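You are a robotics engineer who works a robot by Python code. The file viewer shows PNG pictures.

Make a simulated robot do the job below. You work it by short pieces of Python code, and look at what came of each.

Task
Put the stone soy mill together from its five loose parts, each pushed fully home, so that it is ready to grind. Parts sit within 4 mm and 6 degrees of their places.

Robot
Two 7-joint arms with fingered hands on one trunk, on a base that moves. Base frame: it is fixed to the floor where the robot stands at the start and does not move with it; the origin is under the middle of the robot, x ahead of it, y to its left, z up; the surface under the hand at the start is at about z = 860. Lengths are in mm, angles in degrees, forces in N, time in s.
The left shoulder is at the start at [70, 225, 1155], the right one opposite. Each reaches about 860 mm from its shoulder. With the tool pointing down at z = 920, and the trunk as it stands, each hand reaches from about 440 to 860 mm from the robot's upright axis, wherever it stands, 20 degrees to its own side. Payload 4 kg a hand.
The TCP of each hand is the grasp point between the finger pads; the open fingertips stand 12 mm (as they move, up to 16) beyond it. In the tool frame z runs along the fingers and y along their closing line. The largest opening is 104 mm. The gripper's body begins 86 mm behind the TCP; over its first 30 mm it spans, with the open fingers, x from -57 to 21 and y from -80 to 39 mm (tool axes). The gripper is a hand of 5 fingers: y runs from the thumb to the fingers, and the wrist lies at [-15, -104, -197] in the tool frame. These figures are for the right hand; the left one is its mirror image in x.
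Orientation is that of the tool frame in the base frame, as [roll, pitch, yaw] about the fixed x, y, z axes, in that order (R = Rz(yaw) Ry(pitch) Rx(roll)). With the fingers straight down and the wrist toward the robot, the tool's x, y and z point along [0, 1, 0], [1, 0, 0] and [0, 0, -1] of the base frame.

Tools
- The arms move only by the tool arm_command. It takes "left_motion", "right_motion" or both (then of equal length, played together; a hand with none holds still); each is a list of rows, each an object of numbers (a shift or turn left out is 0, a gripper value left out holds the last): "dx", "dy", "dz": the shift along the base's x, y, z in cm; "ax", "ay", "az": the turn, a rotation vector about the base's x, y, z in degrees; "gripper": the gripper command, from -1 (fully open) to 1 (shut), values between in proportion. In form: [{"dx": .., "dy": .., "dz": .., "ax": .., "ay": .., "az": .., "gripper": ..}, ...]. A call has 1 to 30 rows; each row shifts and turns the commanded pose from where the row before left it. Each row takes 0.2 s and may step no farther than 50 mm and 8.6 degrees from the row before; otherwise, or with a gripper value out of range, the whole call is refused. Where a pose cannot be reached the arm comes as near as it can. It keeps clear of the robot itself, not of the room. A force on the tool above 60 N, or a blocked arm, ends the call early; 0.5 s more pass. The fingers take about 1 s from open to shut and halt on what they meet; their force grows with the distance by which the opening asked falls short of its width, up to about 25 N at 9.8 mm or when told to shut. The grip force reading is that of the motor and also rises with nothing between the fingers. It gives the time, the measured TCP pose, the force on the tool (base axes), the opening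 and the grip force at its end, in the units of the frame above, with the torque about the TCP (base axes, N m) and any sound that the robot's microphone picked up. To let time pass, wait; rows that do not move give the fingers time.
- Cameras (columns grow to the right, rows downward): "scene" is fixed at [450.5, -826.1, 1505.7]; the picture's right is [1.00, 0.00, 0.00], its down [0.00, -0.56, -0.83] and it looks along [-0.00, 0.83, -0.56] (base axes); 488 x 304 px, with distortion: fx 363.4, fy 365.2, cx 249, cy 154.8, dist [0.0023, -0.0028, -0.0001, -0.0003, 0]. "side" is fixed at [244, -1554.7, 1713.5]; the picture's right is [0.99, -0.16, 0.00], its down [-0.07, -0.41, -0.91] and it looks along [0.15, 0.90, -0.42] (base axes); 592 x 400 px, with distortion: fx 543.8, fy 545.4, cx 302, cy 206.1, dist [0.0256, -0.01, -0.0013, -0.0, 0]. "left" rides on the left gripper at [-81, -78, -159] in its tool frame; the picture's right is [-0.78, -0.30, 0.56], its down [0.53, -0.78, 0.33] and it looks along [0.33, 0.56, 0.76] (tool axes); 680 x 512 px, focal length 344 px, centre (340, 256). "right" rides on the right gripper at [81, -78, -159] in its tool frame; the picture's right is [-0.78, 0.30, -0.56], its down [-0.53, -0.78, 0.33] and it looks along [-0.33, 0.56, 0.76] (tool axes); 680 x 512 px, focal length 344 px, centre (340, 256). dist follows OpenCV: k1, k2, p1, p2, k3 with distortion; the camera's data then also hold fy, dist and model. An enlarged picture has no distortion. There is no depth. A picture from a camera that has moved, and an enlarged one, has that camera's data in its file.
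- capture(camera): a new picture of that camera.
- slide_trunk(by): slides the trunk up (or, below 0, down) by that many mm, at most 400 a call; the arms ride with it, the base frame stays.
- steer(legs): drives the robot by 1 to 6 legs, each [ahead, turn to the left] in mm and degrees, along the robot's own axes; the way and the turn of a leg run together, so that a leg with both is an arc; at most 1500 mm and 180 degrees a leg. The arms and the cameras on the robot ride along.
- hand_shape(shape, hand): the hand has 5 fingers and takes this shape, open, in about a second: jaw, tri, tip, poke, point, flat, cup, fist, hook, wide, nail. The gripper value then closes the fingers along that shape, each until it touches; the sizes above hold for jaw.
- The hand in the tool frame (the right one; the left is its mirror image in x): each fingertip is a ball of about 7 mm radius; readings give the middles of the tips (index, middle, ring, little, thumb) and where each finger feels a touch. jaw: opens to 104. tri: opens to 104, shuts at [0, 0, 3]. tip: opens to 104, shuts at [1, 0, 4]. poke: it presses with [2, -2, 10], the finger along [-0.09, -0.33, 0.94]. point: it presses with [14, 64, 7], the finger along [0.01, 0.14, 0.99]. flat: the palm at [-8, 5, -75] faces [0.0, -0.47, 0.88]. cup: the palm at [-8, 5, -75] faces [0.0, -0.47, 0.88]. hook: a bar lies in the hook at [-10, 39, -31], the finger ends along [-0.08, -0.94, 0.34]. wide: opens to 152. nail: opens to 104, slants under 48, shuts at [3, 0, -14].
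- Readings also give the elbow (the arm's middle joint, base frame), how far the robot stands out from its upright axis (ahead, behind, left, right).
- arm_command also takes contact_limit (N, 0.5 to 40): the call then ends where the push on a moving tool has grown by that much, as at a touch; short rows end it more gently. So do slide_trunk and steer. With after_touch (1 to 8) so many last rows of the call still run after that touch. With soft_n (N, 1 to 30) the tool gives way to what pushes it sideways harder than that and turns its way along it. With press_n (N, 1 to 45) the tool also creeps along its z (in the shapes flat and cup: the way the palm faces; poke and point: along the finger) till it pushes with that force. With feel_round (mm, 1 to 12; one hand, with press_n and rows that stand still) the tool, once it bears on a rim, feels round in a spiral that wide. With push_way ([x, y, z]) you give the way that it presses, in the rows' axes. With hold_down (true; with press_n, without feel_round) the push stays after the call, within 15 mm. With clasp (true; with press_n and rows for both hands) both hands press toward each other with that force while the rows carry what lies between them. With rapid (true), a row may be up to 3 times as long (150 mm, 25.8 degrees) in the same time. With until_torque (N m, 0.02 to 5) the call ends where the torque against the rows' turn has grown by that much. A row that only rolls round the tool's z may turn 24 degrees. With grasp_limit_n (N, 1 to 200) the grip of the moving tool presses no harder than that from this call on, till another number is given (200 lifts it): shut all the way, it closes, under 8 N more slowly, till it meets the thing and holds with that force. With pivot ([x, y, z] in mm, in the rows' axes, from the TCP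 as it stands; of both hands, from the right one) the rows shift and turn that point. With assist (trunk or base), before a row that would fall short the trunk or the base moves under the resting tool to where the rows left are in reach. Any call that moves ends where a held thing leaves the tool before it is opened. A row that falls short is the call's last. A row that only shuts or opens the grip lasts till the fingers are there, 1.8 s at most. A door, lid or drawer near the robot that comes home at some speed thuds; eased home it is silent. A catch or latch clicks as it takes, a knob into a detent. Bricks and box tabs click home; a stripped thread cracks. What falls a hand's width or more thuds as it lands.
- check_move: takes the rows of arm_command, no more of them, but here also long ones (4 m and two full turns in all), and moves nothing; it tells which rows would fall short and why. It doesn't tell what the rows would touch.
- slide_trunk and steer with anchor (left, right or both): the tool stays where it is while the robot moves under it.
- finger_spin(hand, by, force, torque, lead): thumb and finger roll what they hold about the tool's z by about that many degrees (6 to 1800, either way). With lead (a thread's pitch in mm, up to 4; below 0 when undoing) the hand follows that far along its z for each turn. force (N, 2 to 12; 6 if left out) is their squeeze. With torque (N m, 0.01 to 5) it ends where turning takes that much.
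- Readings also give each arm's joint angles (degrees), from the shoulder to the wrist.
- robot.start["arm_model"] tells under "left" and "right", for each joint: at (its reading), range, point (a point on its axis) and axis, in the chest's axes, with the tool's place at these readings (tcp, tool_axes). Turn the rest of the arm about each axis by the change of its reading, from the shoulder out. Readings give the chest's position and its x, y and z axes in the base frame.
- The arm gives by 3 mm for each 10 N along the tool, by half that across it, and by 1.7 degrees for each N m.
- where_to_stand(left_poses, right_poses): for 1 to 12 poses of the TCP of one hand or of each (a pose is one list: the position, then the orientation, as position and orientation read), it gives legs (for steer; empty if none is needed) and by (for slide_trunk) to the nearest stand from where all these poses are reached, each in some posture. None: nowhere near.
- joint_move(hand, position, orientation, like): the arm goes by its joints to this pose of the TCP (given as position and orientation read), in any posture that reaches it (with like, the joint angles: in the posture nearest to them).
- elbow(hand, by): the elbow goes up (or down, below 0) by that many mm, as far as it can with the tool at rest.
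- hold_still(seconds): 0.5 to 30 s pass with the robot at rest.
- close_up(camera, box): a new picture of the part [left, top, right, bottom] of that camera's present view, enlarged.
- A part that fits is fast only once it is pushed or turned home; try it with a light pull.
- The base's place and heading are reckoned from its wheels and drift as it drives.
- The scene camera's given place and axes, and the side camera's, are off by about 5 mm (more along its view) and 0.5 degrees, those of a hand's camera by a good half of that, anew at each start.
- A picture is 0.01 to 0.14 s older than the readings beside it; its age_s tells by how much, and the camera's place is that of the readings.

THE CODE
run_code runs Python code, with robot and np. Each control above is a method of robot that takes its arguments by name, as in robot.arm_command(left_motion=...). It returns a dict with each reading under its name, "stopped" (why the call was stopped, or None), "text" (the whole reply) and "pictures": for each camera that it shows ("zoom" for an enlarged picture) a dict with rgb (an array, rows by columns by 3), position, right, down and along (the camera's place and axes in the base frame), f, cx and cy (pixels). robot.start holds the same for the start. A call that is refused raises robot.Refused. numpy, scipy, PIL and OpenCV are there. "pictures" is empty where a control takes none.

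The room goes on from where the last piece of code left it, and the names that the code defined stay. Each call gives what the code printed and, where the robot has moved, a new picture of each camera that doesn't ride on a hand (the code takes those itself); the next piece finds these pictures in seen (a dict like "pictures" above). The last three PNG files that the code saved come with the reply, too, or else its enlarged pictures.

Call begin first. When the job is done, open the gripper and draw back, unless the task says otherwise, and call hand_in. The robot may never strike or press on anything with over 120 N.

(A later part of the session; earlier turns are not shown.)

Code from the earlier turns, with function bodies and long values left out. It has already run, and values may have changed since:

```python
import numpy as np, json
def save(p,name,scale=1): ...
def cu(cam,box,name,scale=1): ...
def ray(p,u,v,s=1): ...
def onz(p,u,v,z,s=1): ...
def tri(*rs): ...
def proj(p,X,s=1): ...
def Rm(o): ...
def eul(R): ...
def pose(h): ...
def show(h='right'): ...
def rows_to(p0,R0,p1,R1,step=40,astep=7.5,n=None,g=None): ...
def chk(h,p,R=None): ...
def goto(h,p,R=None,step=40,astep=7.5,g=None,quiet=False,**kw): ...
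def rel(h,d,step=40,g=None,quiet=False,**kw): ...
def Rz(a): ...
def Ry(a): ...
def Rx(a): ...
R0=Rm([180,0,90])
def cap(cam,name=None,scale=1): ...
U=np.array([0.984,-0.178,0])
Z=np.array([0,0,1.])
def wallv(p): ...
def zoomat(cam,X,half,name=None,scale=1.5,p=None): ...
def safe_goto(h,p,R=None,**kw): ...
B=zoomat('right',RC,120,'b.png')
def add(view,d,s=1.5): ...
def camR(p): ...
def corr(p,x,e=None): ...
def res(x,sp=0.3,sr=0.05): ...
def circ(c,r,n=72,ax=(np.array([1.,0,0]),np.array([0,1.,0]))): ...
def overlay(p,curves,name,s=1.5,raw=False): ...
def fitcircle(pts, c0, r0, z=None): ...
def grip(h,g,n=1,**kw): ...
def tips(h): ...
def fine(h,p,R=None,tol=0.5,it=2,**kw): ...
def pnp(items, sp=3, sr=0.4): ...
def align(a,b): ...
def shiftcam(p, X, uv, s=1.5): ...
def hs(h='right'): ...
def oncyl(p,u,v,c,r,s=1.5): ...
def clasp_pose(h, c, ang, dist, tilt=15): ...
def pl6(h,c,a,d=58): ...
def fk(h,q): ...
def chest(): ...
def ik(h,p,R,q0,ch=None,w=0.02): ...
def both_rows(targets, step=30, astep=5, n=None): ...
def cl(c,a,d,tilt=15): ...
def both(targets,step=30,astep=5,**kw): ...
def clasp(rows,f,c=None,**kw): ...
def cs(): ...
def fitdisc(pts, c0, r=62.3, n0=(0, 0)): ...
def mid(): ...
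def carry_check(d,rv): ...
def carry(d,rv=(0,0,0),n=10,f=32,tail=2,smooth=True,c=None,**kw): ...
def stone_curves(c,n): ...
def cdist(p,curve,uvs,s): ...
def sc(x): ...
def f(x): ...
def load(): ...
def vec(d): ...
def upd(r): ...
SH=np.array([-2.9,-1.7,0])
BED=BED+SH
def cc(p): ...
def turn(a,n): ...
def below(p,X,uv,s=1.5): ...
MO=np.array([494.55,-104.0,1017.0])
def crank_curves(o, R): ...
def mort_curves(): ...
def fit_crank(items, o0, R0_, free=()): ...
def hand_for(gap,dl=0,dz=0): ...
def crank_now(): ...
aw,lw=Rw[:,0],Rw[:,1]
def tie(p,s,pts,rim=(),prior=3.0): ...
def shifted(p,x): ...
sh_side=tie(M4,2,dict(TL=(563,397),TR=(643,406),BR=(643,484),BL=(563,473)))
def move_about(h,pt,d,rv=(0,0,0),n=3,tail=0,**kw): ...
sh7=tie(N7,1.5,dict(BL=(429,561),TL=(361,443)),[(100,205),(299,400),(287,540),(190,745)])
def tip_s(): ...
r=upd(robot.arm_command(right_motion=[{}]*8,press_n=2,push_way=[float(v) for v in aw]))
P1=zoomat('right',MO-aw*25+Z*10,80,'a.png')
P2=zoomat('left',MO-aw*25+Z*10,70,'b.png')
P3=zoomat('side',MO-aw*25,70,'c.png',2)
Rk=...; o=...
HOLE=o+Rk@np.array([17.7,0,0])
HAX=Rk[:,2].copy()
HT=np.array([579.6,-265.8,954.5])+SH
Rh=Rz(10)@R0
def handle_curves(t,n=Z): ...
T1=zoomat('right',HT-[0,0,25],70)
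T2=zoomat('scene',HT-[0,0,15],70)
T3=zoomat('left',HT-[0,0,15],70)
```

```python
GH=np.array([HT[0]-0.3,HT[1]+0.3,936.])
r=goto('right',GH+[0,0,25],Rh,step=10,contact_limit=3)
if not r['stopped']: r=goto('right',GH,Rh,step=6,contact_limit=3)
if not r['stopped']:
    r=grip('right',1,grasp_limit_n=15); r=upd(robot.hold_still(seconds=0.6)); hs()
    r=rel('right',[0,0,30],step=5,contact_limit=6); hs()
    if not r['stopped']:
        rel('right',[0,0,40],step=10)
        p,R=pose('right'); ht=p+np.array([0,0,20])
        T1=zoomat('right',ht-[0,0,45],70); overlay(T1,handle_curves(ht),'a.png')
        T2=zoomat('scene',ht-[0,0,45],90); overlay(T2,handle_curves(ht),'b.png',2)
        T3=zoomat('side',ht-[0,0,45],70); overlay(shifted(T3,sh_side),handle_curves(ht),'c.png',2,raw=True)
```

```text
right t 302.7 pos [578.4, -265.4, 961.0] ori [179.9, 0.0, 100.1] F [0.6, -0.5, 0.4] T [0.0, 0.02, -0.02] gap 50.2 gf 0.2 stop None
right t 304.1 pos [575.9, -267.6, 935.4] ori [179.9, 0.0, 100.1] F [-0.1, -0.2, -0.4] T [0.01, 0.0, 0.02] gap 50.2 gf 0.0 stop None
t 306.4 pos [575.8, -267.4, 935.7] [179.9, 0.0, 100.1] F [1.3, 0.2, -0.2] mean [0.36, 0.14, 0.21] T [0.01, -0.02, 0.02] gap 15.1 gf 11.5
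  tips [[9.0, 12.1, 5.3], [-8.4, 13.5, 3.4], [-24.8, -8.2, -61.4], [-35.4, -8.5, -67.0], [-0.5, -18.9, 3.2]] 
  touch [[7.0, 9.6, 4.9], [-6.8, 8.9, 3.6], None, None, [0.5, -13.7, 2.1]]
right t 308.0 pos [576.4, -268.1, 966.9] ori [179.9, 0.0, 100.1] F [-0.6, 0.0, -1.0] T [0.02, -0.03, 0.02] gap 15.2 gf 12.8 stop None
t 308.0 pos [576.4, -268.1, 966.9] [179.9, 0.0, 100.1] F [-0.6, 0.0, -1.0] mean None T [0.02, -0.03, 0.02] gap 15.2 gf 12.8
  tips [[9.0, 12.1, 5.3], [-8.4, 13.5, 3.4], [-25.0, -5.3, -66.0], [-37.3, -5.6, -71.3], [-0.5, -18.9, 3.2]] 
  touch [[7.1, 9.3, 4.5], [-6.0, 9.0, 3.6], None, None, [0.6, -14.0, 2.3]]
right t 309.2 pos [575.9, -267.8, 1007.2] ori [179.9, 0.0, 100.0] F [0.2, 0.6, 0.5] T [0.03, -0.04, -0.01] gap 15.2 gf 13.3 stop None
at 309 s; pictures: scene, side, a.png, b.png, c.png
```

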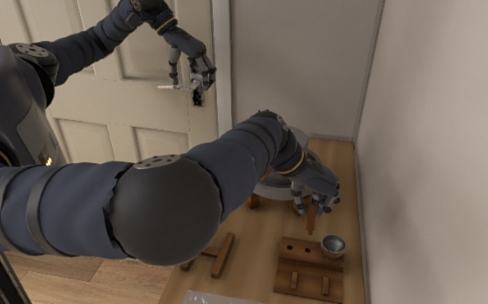

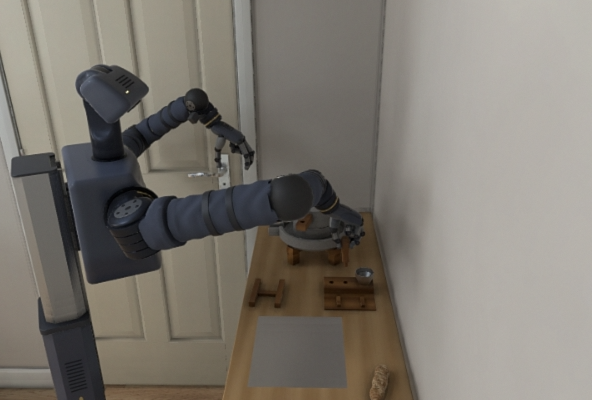

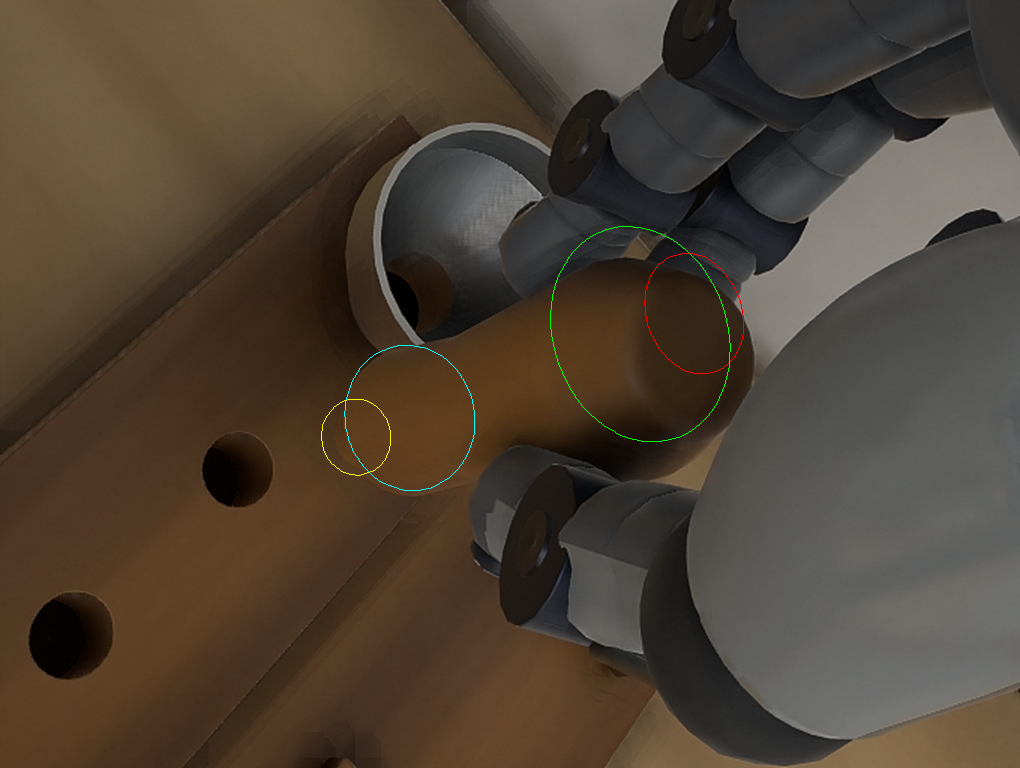

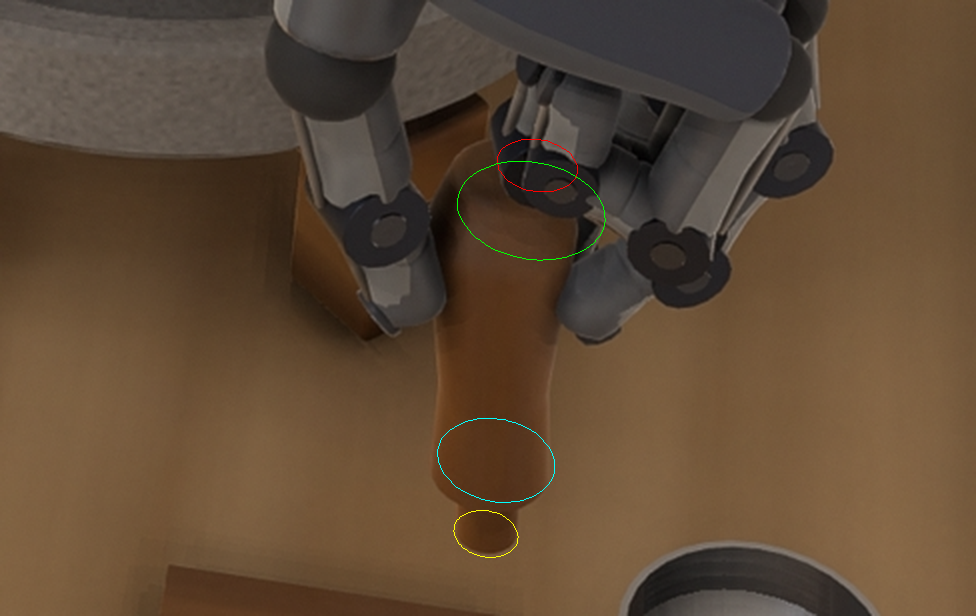

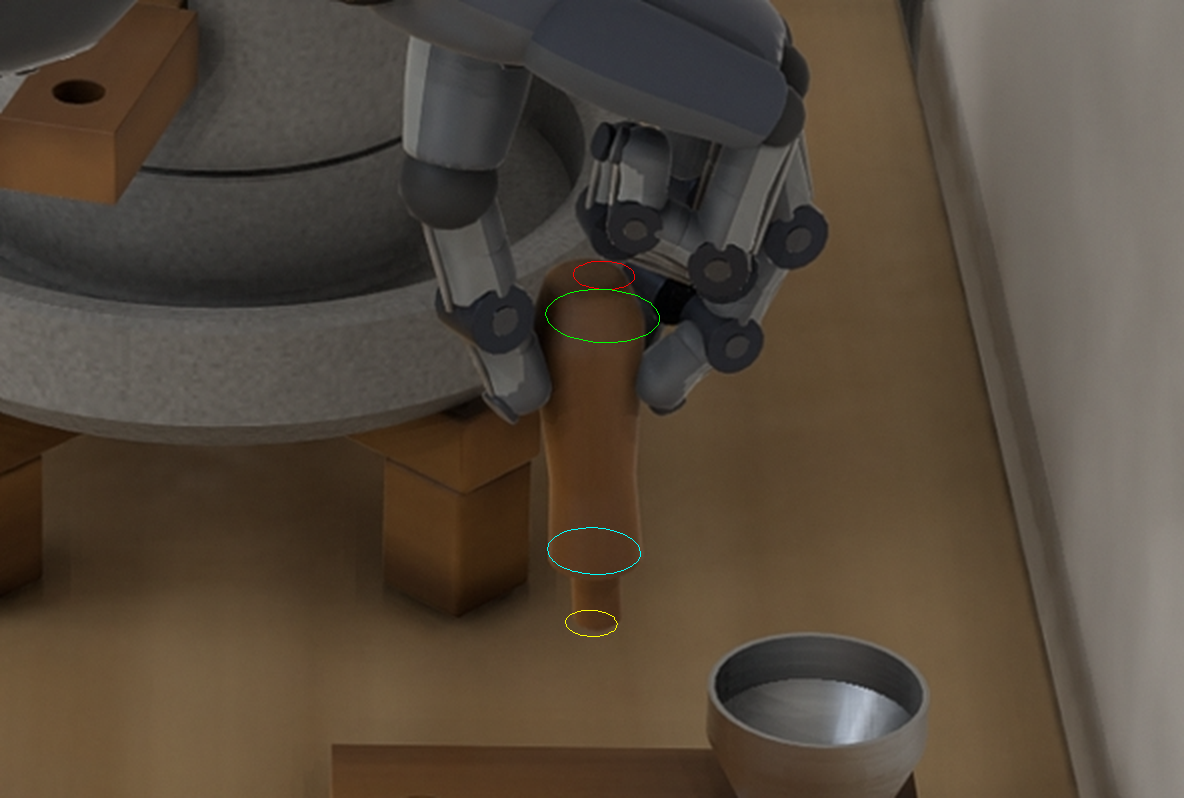

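```python
sh_scene=sh_side*0.8
tp=tri(ray(cc(T1),690,345,1.5),ray(shifted(T2,sh_scene),505,172,2),ray(shifted(T3,sh_side),590,276,2))
bt=tri(ray(cc(T1),364,433,1.5),ray(shifted(T2,sh_scene),488,532,2),ray(shifted(T3,sh_side),596,620,2))
print(tp,bt); p,R=pose('right'); h_top=R.T@(tp[0]-p); h_tip=R.T@(bt[0]-p); print(h_top,h_tip)
Rn=Rz(10)@R0; Rn=align(Rn@(h_top-h_tip),HAX)@Rn
safe_goto('right',[560,-262,1125],step=25)
safe_goto('right',HOLE+HAX*30-Rn@h_tip,Rn,step=20)
safe_goto('right',HOLE+HAX*10-Rn@h_tip,Rn,step=8,contact_limit=3)
def hv():
    p,R=pose('right'); t=p+R@h_top; b=p+R@h_tip; return t,b
t,b=hv(); print(t,b)
T1=zoomat('right',HOLE+[0,0,35],60,'d.png')
T2=zoomat('scene',HOLE+[0,0,35],75,'b.png',2)
T3=zoomat('side',HOLE+[0,0,35],70,'c.png',2)
T4=zoomat('left',HOLE+[0,0,35],75,'a.png')
```

```text
(array([ 571.8, -269. , 1027.5]), [0.2, 0.8, 0.6]) (array([ 577. , -268.1,  936.2]), [0.2, 0.3, 0.1])
[ -0.47  -4.21 -20.31] [-0.49  0.91 71.  ]
right t 310.7 pos [559.2, -263.1, 1125.2] ori [179.9, 0.0, 100.1] F [1.2, 0.6, -0.1] T [0.0, 0.0, 0.02] gap 15.2 gf 13.3 stop None
  elbow [360.1, -589.3, 1345.7] joints [121.4, 35.5, -111.3, 100.1, 78.9, -70.3, 73.0]
right t 312.6 pos [477.1, -149.5, 1126.4] ori [-177.5, -1.3, 99.8] F [0.1, 0.0, -0.2] T [0.0, 0.0, 0.02] gap 15.2 gf 13.4 stop None
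  elbow [365.7, -492.6, 1368.7] joints [121.2, 18.3, -106.5, 98.6, 83.7, -75.7, 87.6]
right t 313.9 pos [473.4, -151.1, 1104.1] ori [-177.1, -1.9, 99.9] F [0.2, -0.2, 0.0] T [-0.02, 0.05, 0.02] gap 15.2 gf 12.7 stop None
  elbow [369.6, -495.6, 1359.7] joints [120.1, 18.7, -108.5, 100.4, 82.2, -73.3, 89.8]
[ 470.47 -152.78 1124.57] [ 470.43 -149.72 1033.17]
at 314 s; pictures: scene, side, b.png, c.png, a.png
```

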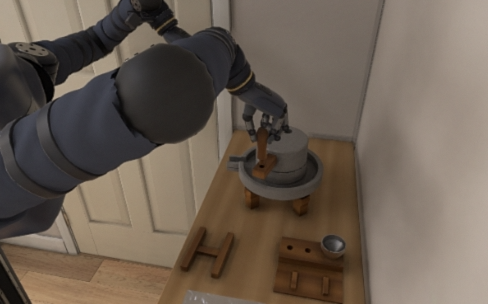

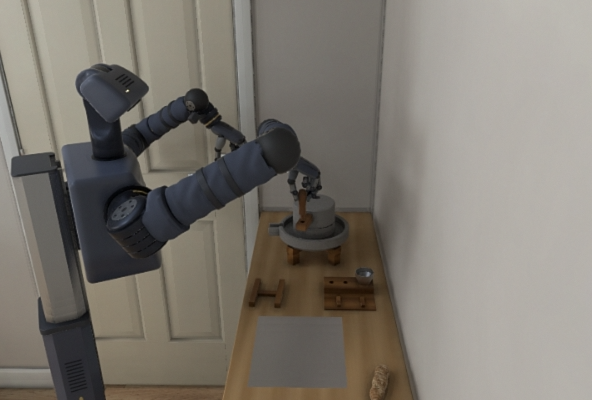

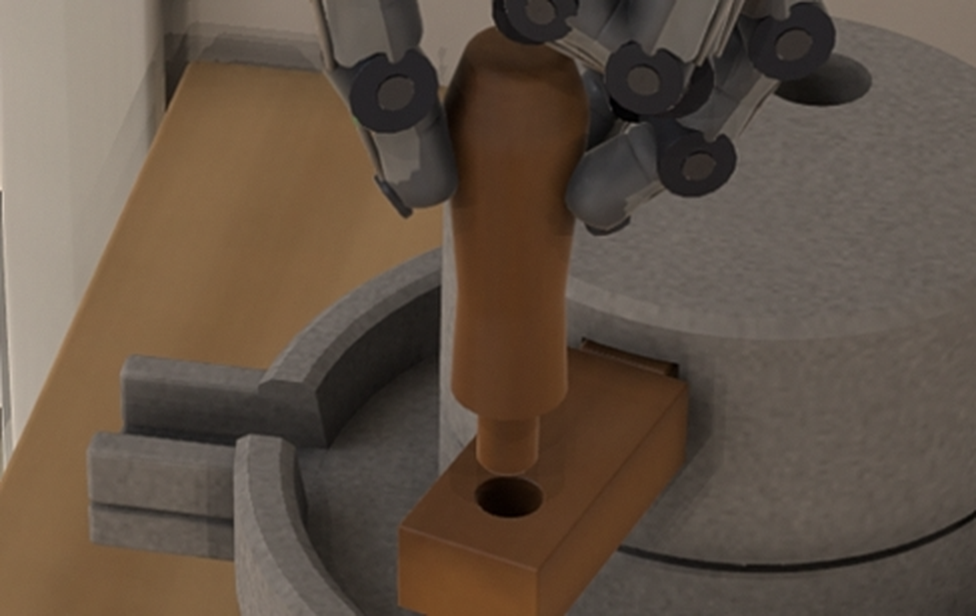

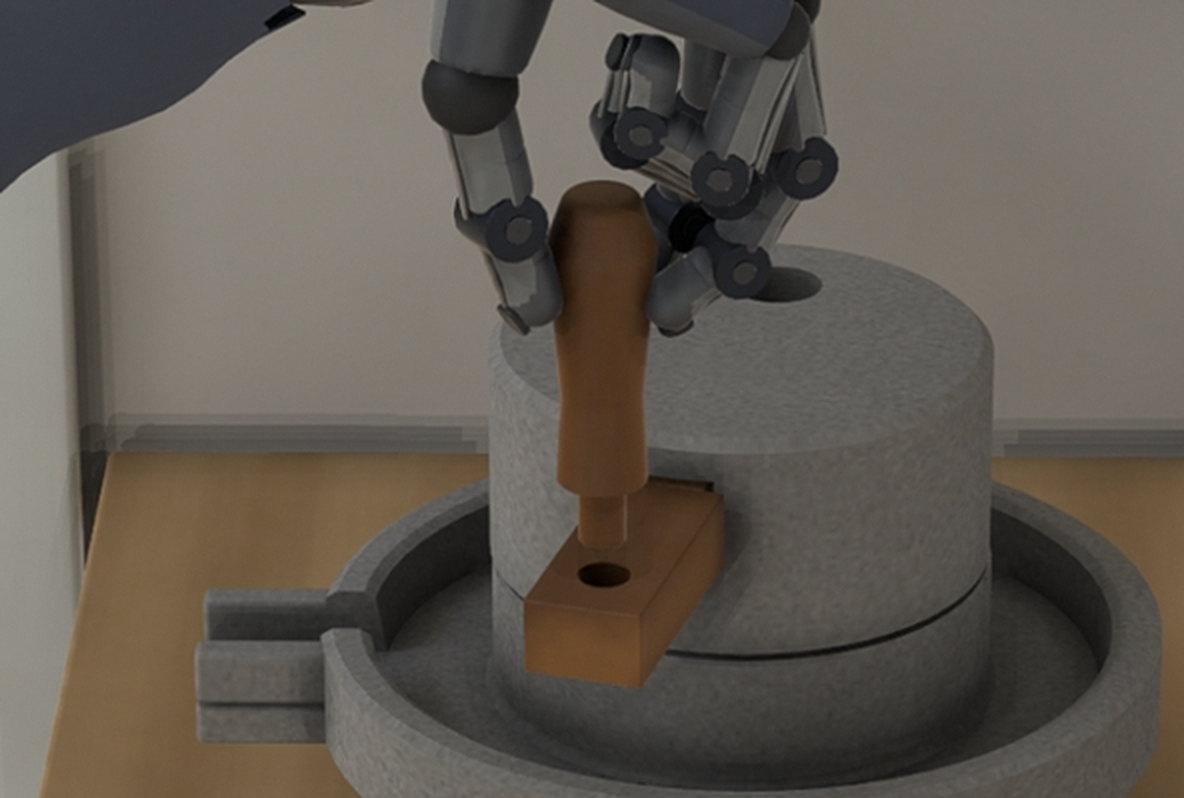

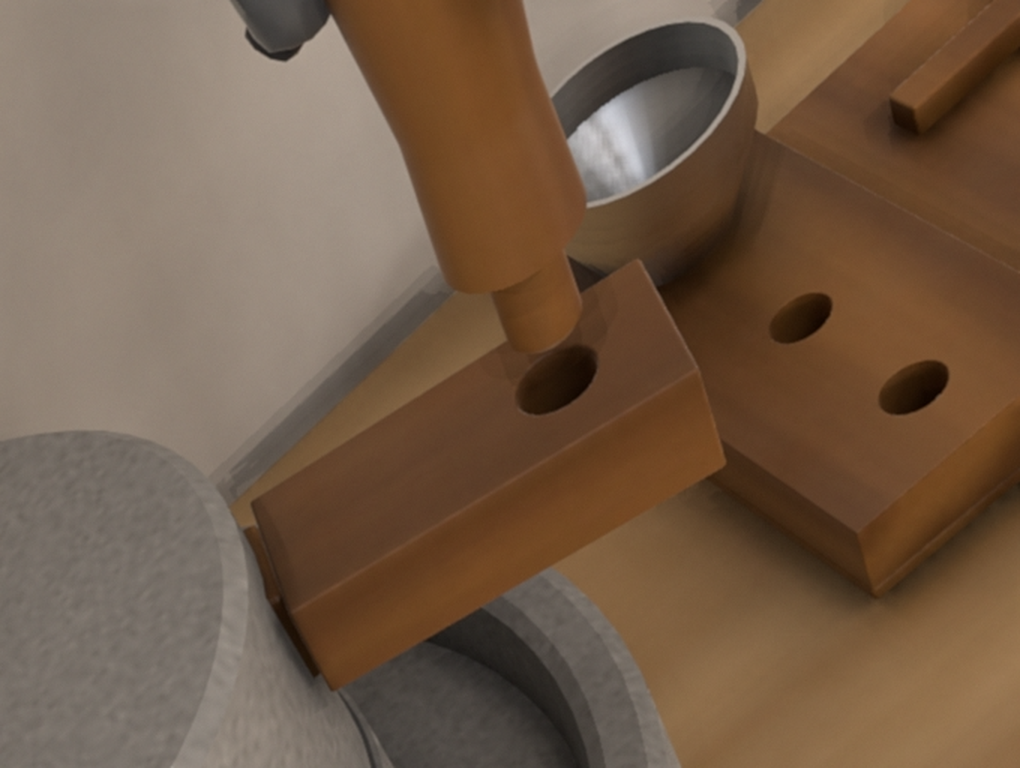

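View /workdir/runs/start0/d.png

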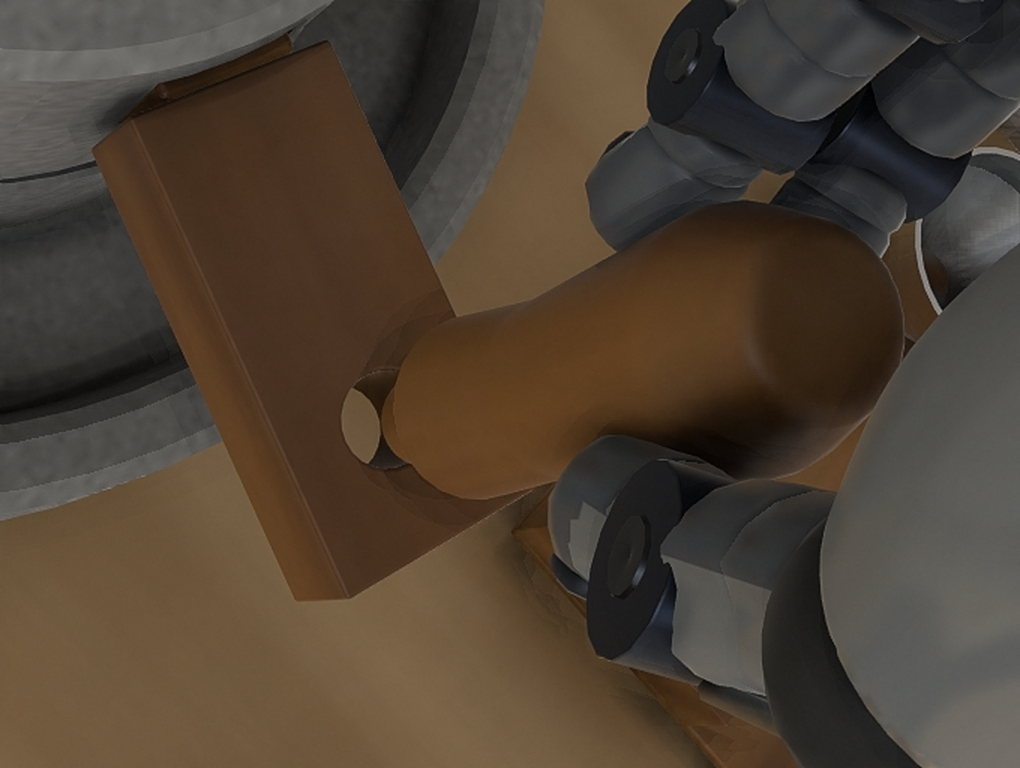

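```python
g=[shiftcam(T1,HOLE,(388,419)),shiftcam(T2,HOLE,(509,497),2),shiftcam(T3,HOLE,(604,574),2),shiftcam(T4,HOLE,(556,380))]
bt=tri(ray(g[0],424,417,1.5),ray(g[1],507,456,2),ray(g[2],602,537,2),ray(g[3],544,321,1.5))
sh_=tri(ray(g[0],470,408,1.5),ray(g[1],510,388,2),ray(g[2],603,476,2),ray(g[3],514,238,1.5))
tp=tri(ray(g[0],826,315,1.5),ray(g[1],517,50,2),ray(g[2],602,197,2))
print(bt,sh_,tp); print('tip-hole',bt[0]-HOLE,'axis',(tp[0]-bt[0])/np.linalg.norm(tp[0]-bt[0]),HAX)
n=(tp[0]-bt[0]);n/=np.linalg.norm(n)
def hc(b,n):
    a=np.cross([0,1,0],n);a/=np.linalg.norm(a);bb=np.cross(n,a)
    return [circ(b+n*d,r,ax=(a,bb)) for d,r in[(0,5.8),(17,10.9),(80,13)]]+[circ(HOLE,6.5)]
overlay(g[3],hc(bt[0],n),'a.png',raw=True);overlay(g[0],hc(bt[0],n),'b.png',raw=True);overlay(g[1],hc(bt[0],n),'c.png',2,raw=True)
```

```text
(array([ 472.4, -150.8, 1035.3]), [0.2, 0.1, 0.1, 0.1]) (array([ 472.2, -151. , 1051.2]), [0.5, 0.3, 0.6, 0.3]) (array([ 472.1, -153.6, 1125.7]), [0.3, 0.2, 0.2])
tip-hole [-0.56 -1.28 10.6 ] axis [-0.   -0.03  1.  ] [-0.   -0.03  1.  ]
at 314 s; pictures: a.png, b.png, c.png
```

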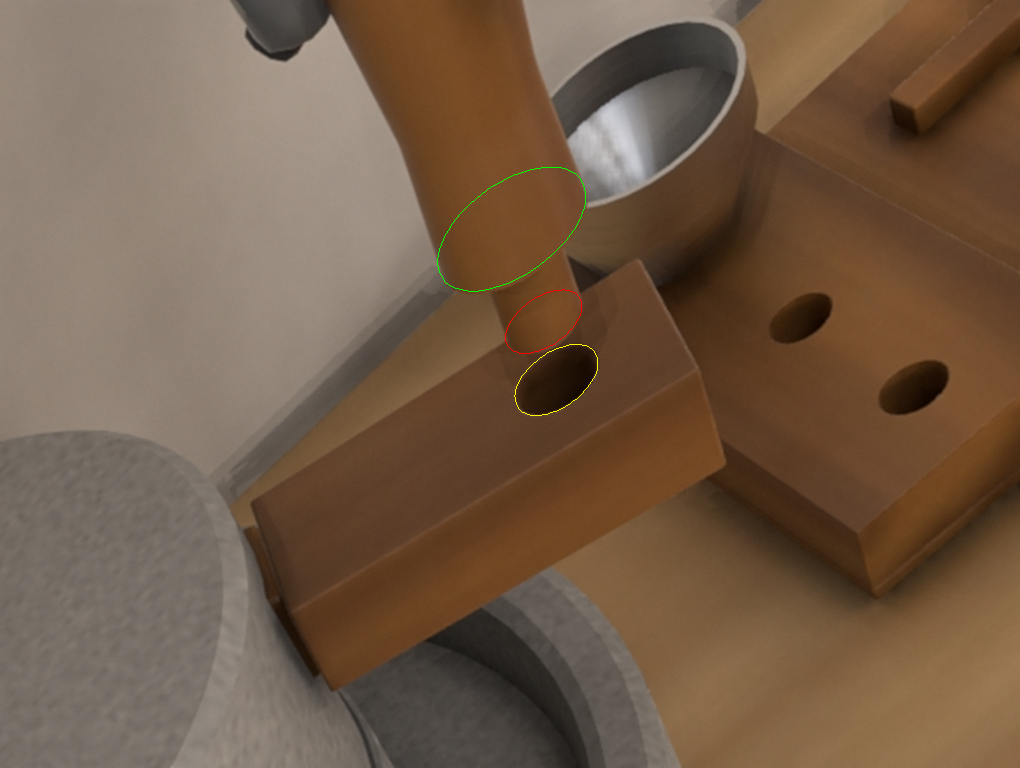

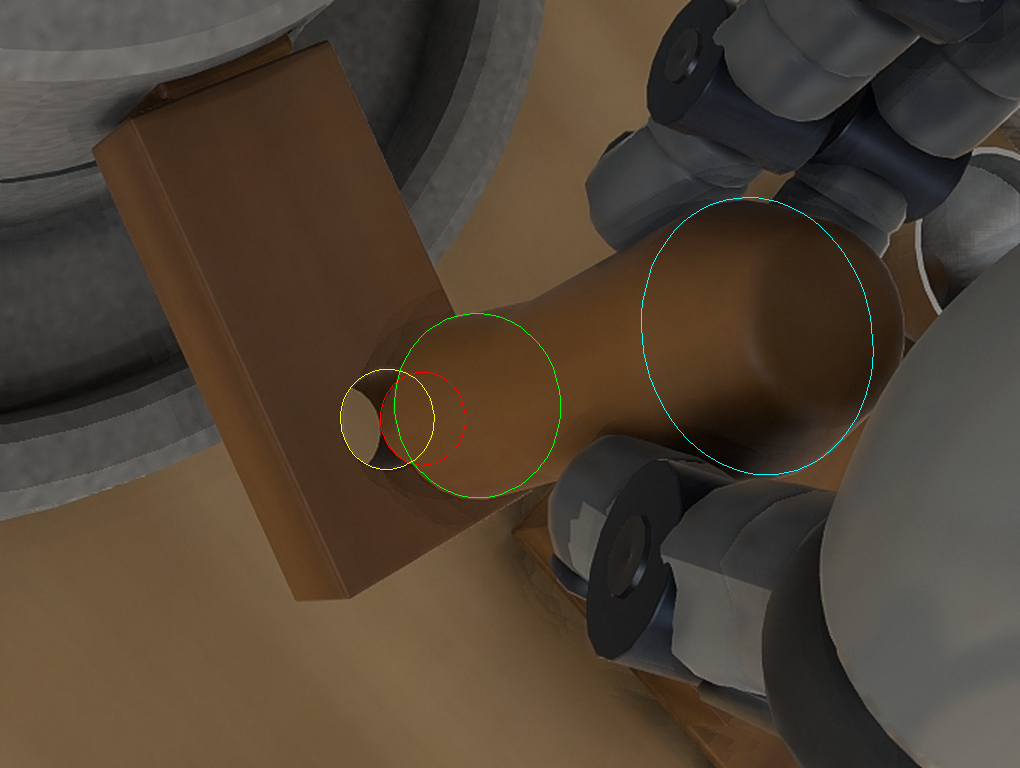

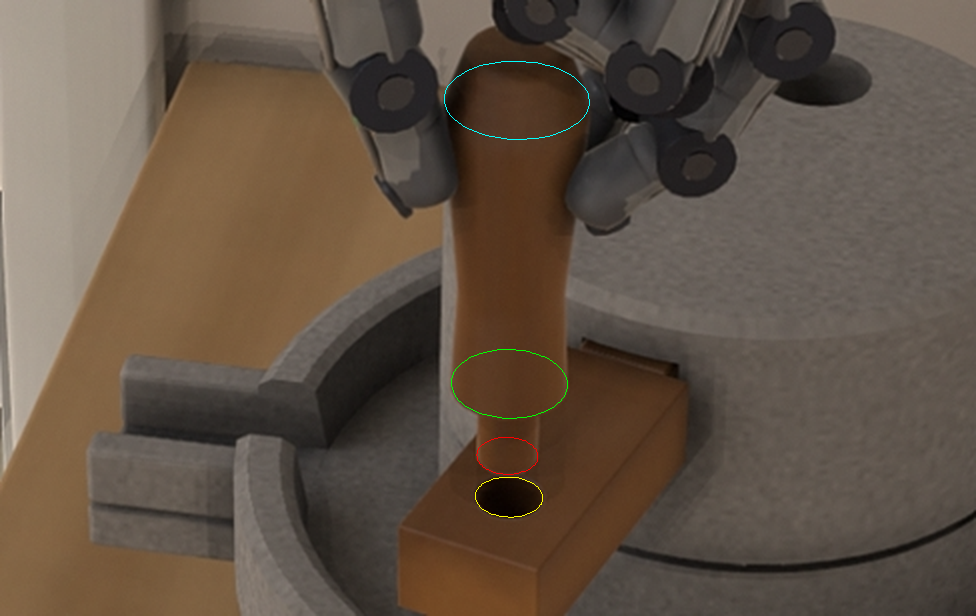

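```python
p0,_=pose('right')
rel('right',[0.55,1.15,-6.5],step=3); print(pose('right')[0]-p0)
r=rel('right',-HAX*12,step=1.5,contact_limit=2.5); print(pose('right')[0]-p0); hs()
T2=zoomat('scene',HOLE+[0,0,25],75,'b.png',2)
T4=zoomat('left',HOLE+[0,0,15],60,'a.png')
```

```text
right t 314.9 pos [475.7, -150.2, 1097.2] ori [-177.1, -1.8, 100.0] F [-0.1, 0.3, -0.1] T [0.03, -0.02, -0.01] gap 15.2 gf 12.7 stop None
[ 2.3  0.9 -6.9]
right t 316.8 pos [475.7, -150.0, 1086.6] ori [-177.0, -1.8, 99.9] F [-0.3, -0.3, -0.8] T [0.01, -0.01, 0.02] gap 15.2 gf 13.1 stop None
[  2.3   1.1 -17.5]
t 316.8 pos [475.7, -150.0, 1086.6] [-177.0, -1.8, 99.9] F [-0.3, -0.3, -0.8] mean None T [0.01, -0.01, 0.02] gap 15.2 gf 13.1
  tips [[9.0, 12.1, 5.3], [-8.9, 13.3, 3.3], [-25.0, -5.3, -66.0], [-37.3, -5.6, -71.3], [-0.5, -18.9, 3.2]] 
  touch [[7.8, 8.4, 5.3], [-5.6, 8.9, 3.8], None, None, [0.5, -14.4, 2.2]]
at 317 s; pictures: scene, side, b.png, a.png
```

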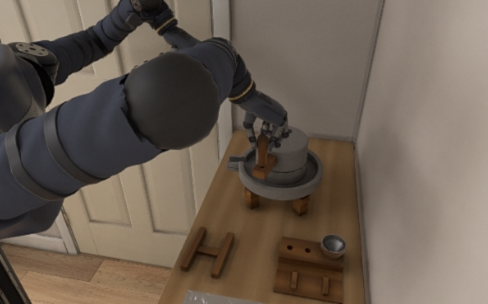

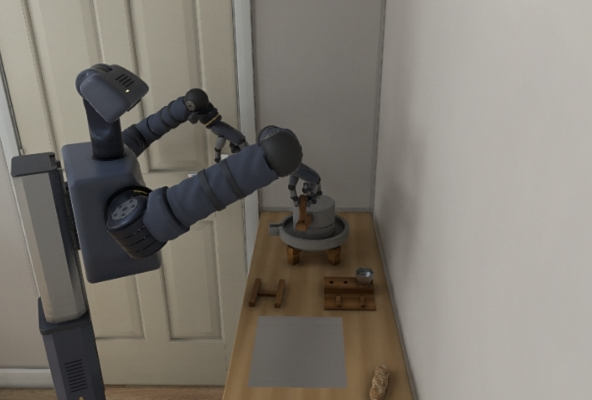

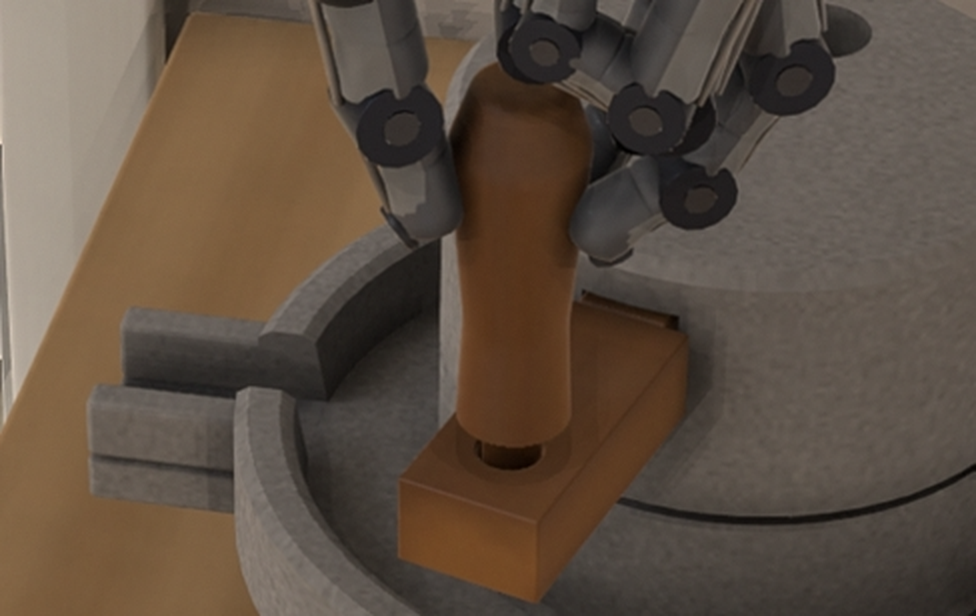

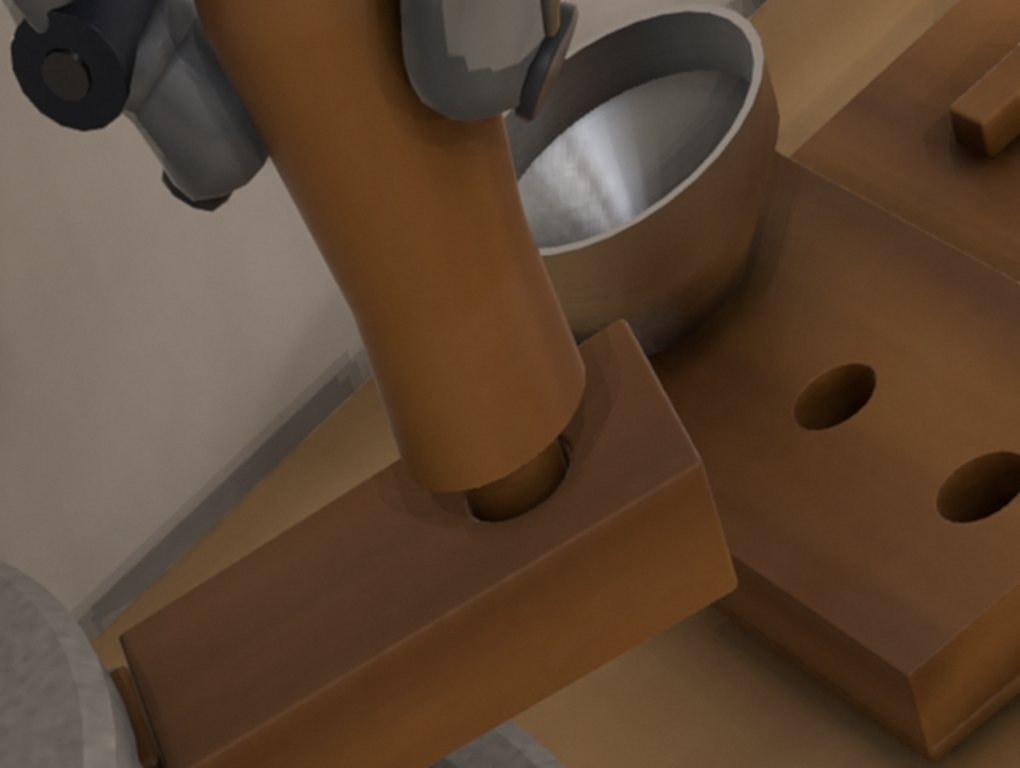

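```python
r=rel('right',-HAX*15,step=1.5,contact_limit=4); print(pose('right')[0]-p0); hs()
r=upd(robot.arm_command(right_motion=[{}]*12,press_n=9,push_way=[float(v) for v in -HAX])); print(pose('right')[0]-p0); hs()
T2=zoomat('scene',HOLE+[0,0,25],75,'b.png',2)
T4=zoomat('left',HOLE+[0,0,15],60,'a.png')
```

```text
right t 319.2 pos [476.2, -149.8, 1076.6] ori [-177.1, -1.9, 99.8] F [0.1, -0.5, 1.2] T [0.0, -0.03, 0.0] gap 14.6 gf 15.4 stop stopped in row 9 (right hand): the force on the tool changed by as much as was asked; the commanded pose now lies on the row's line, as far along as the tool got
[  2.8   1.3 -27.5]
t 319.2 pos [476.2, -149.8, 1076.6] [-177.1, -1.9, 99.8] F [0.1, -0.5, 1.2] mean None T [0.0, -0.03, 0.0] gap 14.6 gf 15.4
  tips [[9.0, 12.1, 5.3], [-8.3, 14.9, 2.1], [-25.0, -5.3, -66.0], [-37.3, -5.6, -71.3], [-0.1, -18.1, 2.8]] 
  touch [[7.0, 9.0, 5.8], [-6.5, 9.6, 4.9], None, None, [0.5, -13.4, 2.8]]
   ["stopped in row 9 (right hand): the force on the tool changed by as much as was asked; the commanded pose now lies on the row's line, as far along as the tool got"]
[  3.4   2.  -28.3]
t 321.7 pos [476.8, -149.1, 1075.8] [-177.3, -2.0, 99.8] F [0.4, -0.8, 8.8] mean [0.03, -0.77, 7.94] T [-0.01, -0.01, 0.0] gap 14.9 gf 15.3
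  tips [[9.0, 12.1, 5.3], [-8.8, 13.3, 3.6], [-25.0, -5.3, -66.0], [-37.3, -5.6, -71.3], [-0.1, -18.1, 2.8]] 
  touch [[7.0, 8.6, 5.0], [-5.1, 10.6, 6.8], None, None, [-0.4, -15.1, 2.4]]
at 322 s; pictures: scene, side, b.png, a.png
```

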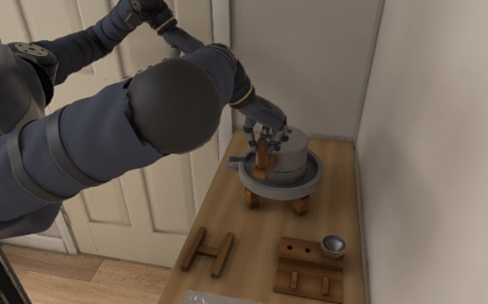

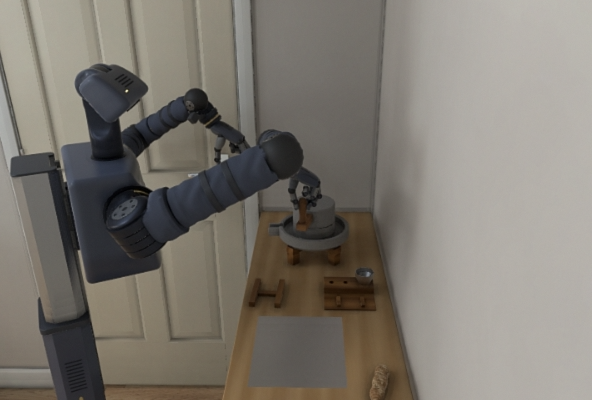

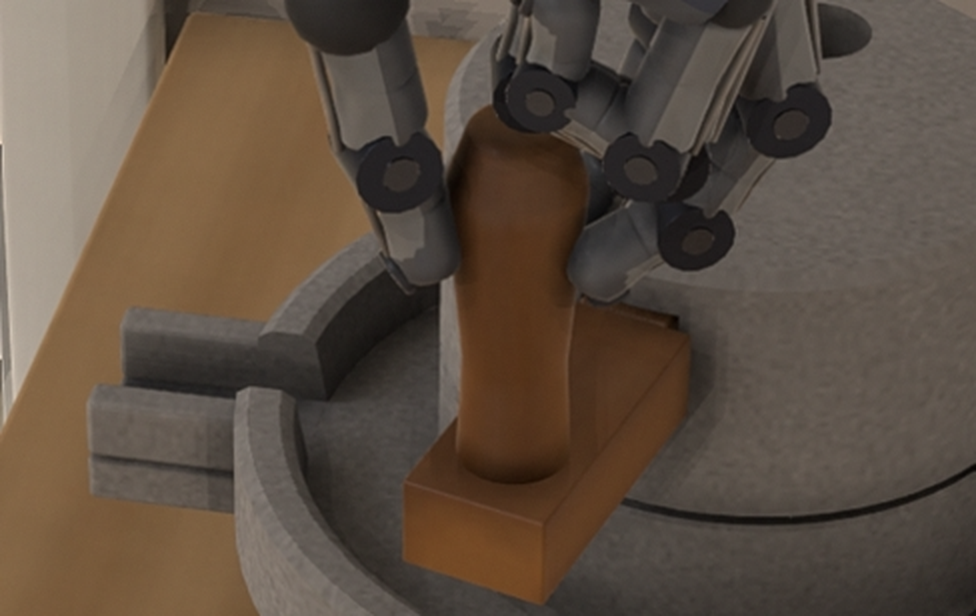

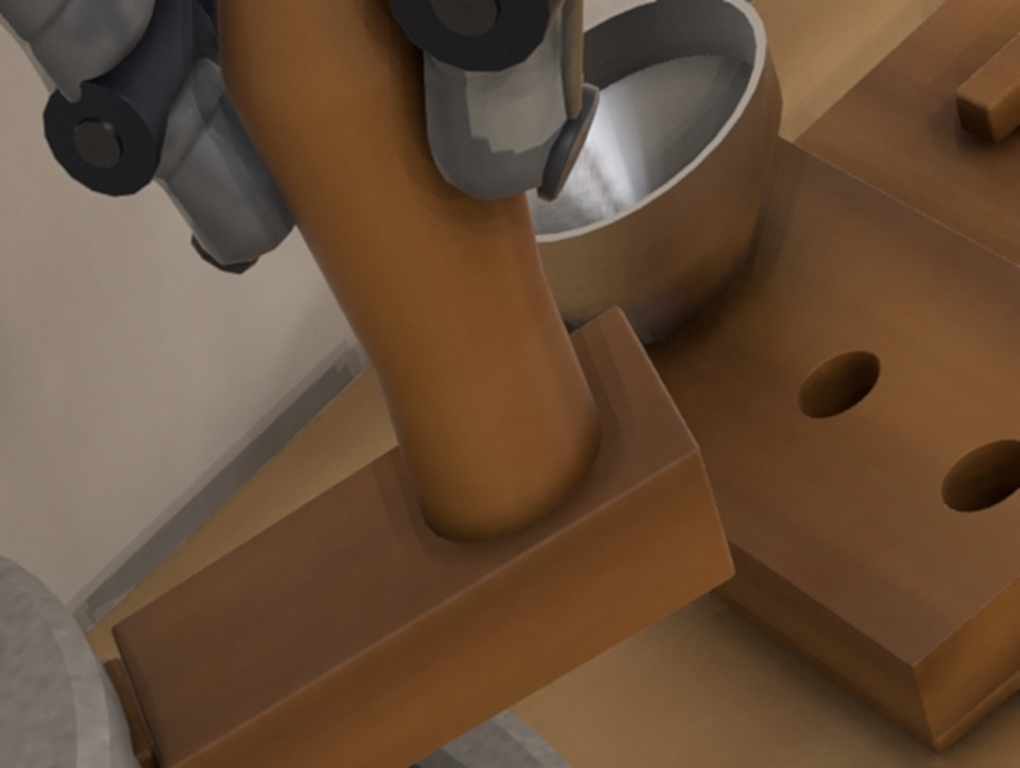

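```python
r=upd(robot.arm_command(right_motion=[{}]*6,press_n=2,push_way=[float(v) for v in -HAX]))
grip('right',0.0,n=2); hs()
rel('right',HAX*60,step=12)
for uv in [(560,75),(1000,192)]: print('table back edge u',(onz(cc(B),*uv,859,1.5)+SH)@U)
FU=np.array([630.8,-275.2,917.1])+SH; print('funnel u',FU@U)
T3=zoomat('side',HOLE+[20,0,25],70,'c.png',2)
safe_goto('right',[560,-270,1140],Rz(0)@R0,step=30)
grip('right',-0.3)
Rf=Rz(-55)@R0
safe_goto('right',[FU[0]-25,FU[1]-10,1030],Rf,step=25,astep=6)
safe_goto('right',[FU[0],FU[1],965],Rf,step=15,contact_limit=3)
V1=zoomat('right',FU,60); overlay(V1,[circ(FU,26),circ(FU-[0,0,8],26),circ(FU-[0,0,35],12)]+[t[None] for t in tips('right')],'a.png')
V2=zoomat('side',FU+[-40,0,80],200,'b.png',2)
```

```text
t 324.9 pos [475.4, -148.8, 1076.0] [-177.1, -1.8, 99.9] F [-0.8, -0.2, 0.3] mean [-0.08, -0.14, 0.8] T [0.01, 0.02, 0.03] gap 52.8 gf 0.1
  tips [[7.4, 33.1, 3.7], [-8.8, 31.6, 4.6], [-24.2, -6.9, -56.0], [-36.7, -8.1, -62.1], [0.8, -34.5, 3.1]] 
  touch None
right t 326.3 pos [475.3, -152.1, 1136.2] ori [-177.1, -1.8, 99.9] F [0.4, 0.3, -0.3] T [-0.02, 0.0, 0.01] gap 52.8 gf 0.0 stop None
table back edge u 735.4721430871898
table back edge u 738.5084651378163
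funnel u 667.1417999999999
right t 327.7 pos [559.8, -269.1, 1140.8] ori [-179.7, 0.2, 90.2] F [0.5, 0.9, 0.0] T [0.0, -0.01, 0.0] gap 52.8 gf 0.2 stop None
  elbow [354.3, -578.7, 1357.0] joints [122.6, 33.3, -110.6, 98.2, 80.1, -77.2, 80.5]
right t 330.9 pos [603.5, -288.4, 1029.7] ori [-179.9, -0.3, 35.1] F [-0.1, 0.1, 0.0] T [-0.01, 0.0, 0.04] gap 67.6 gf 0.0 stop None
  elbow [390.2, -483.6, 1301.5] joints [109.5, 17.3, -118.6, 75.6, 83.4, -94.4, 124.5]
right t 334.0 pos [629.3, -275.8, 966.5] ori [179.6, 0.1, 34.8] F [1.0, -0.2, -0.8] T [-0.02, 0.0, -0.02] gap 67.6 gf 0.0 stop None
  elbow [400.5, -447.3, 1258.3] joints [101.3, 12.1, -120.7, 64.9, 80.6, -89.4, 123.1]
at 334 s; pictures: scene, side, c.png, a.png, b.png
```

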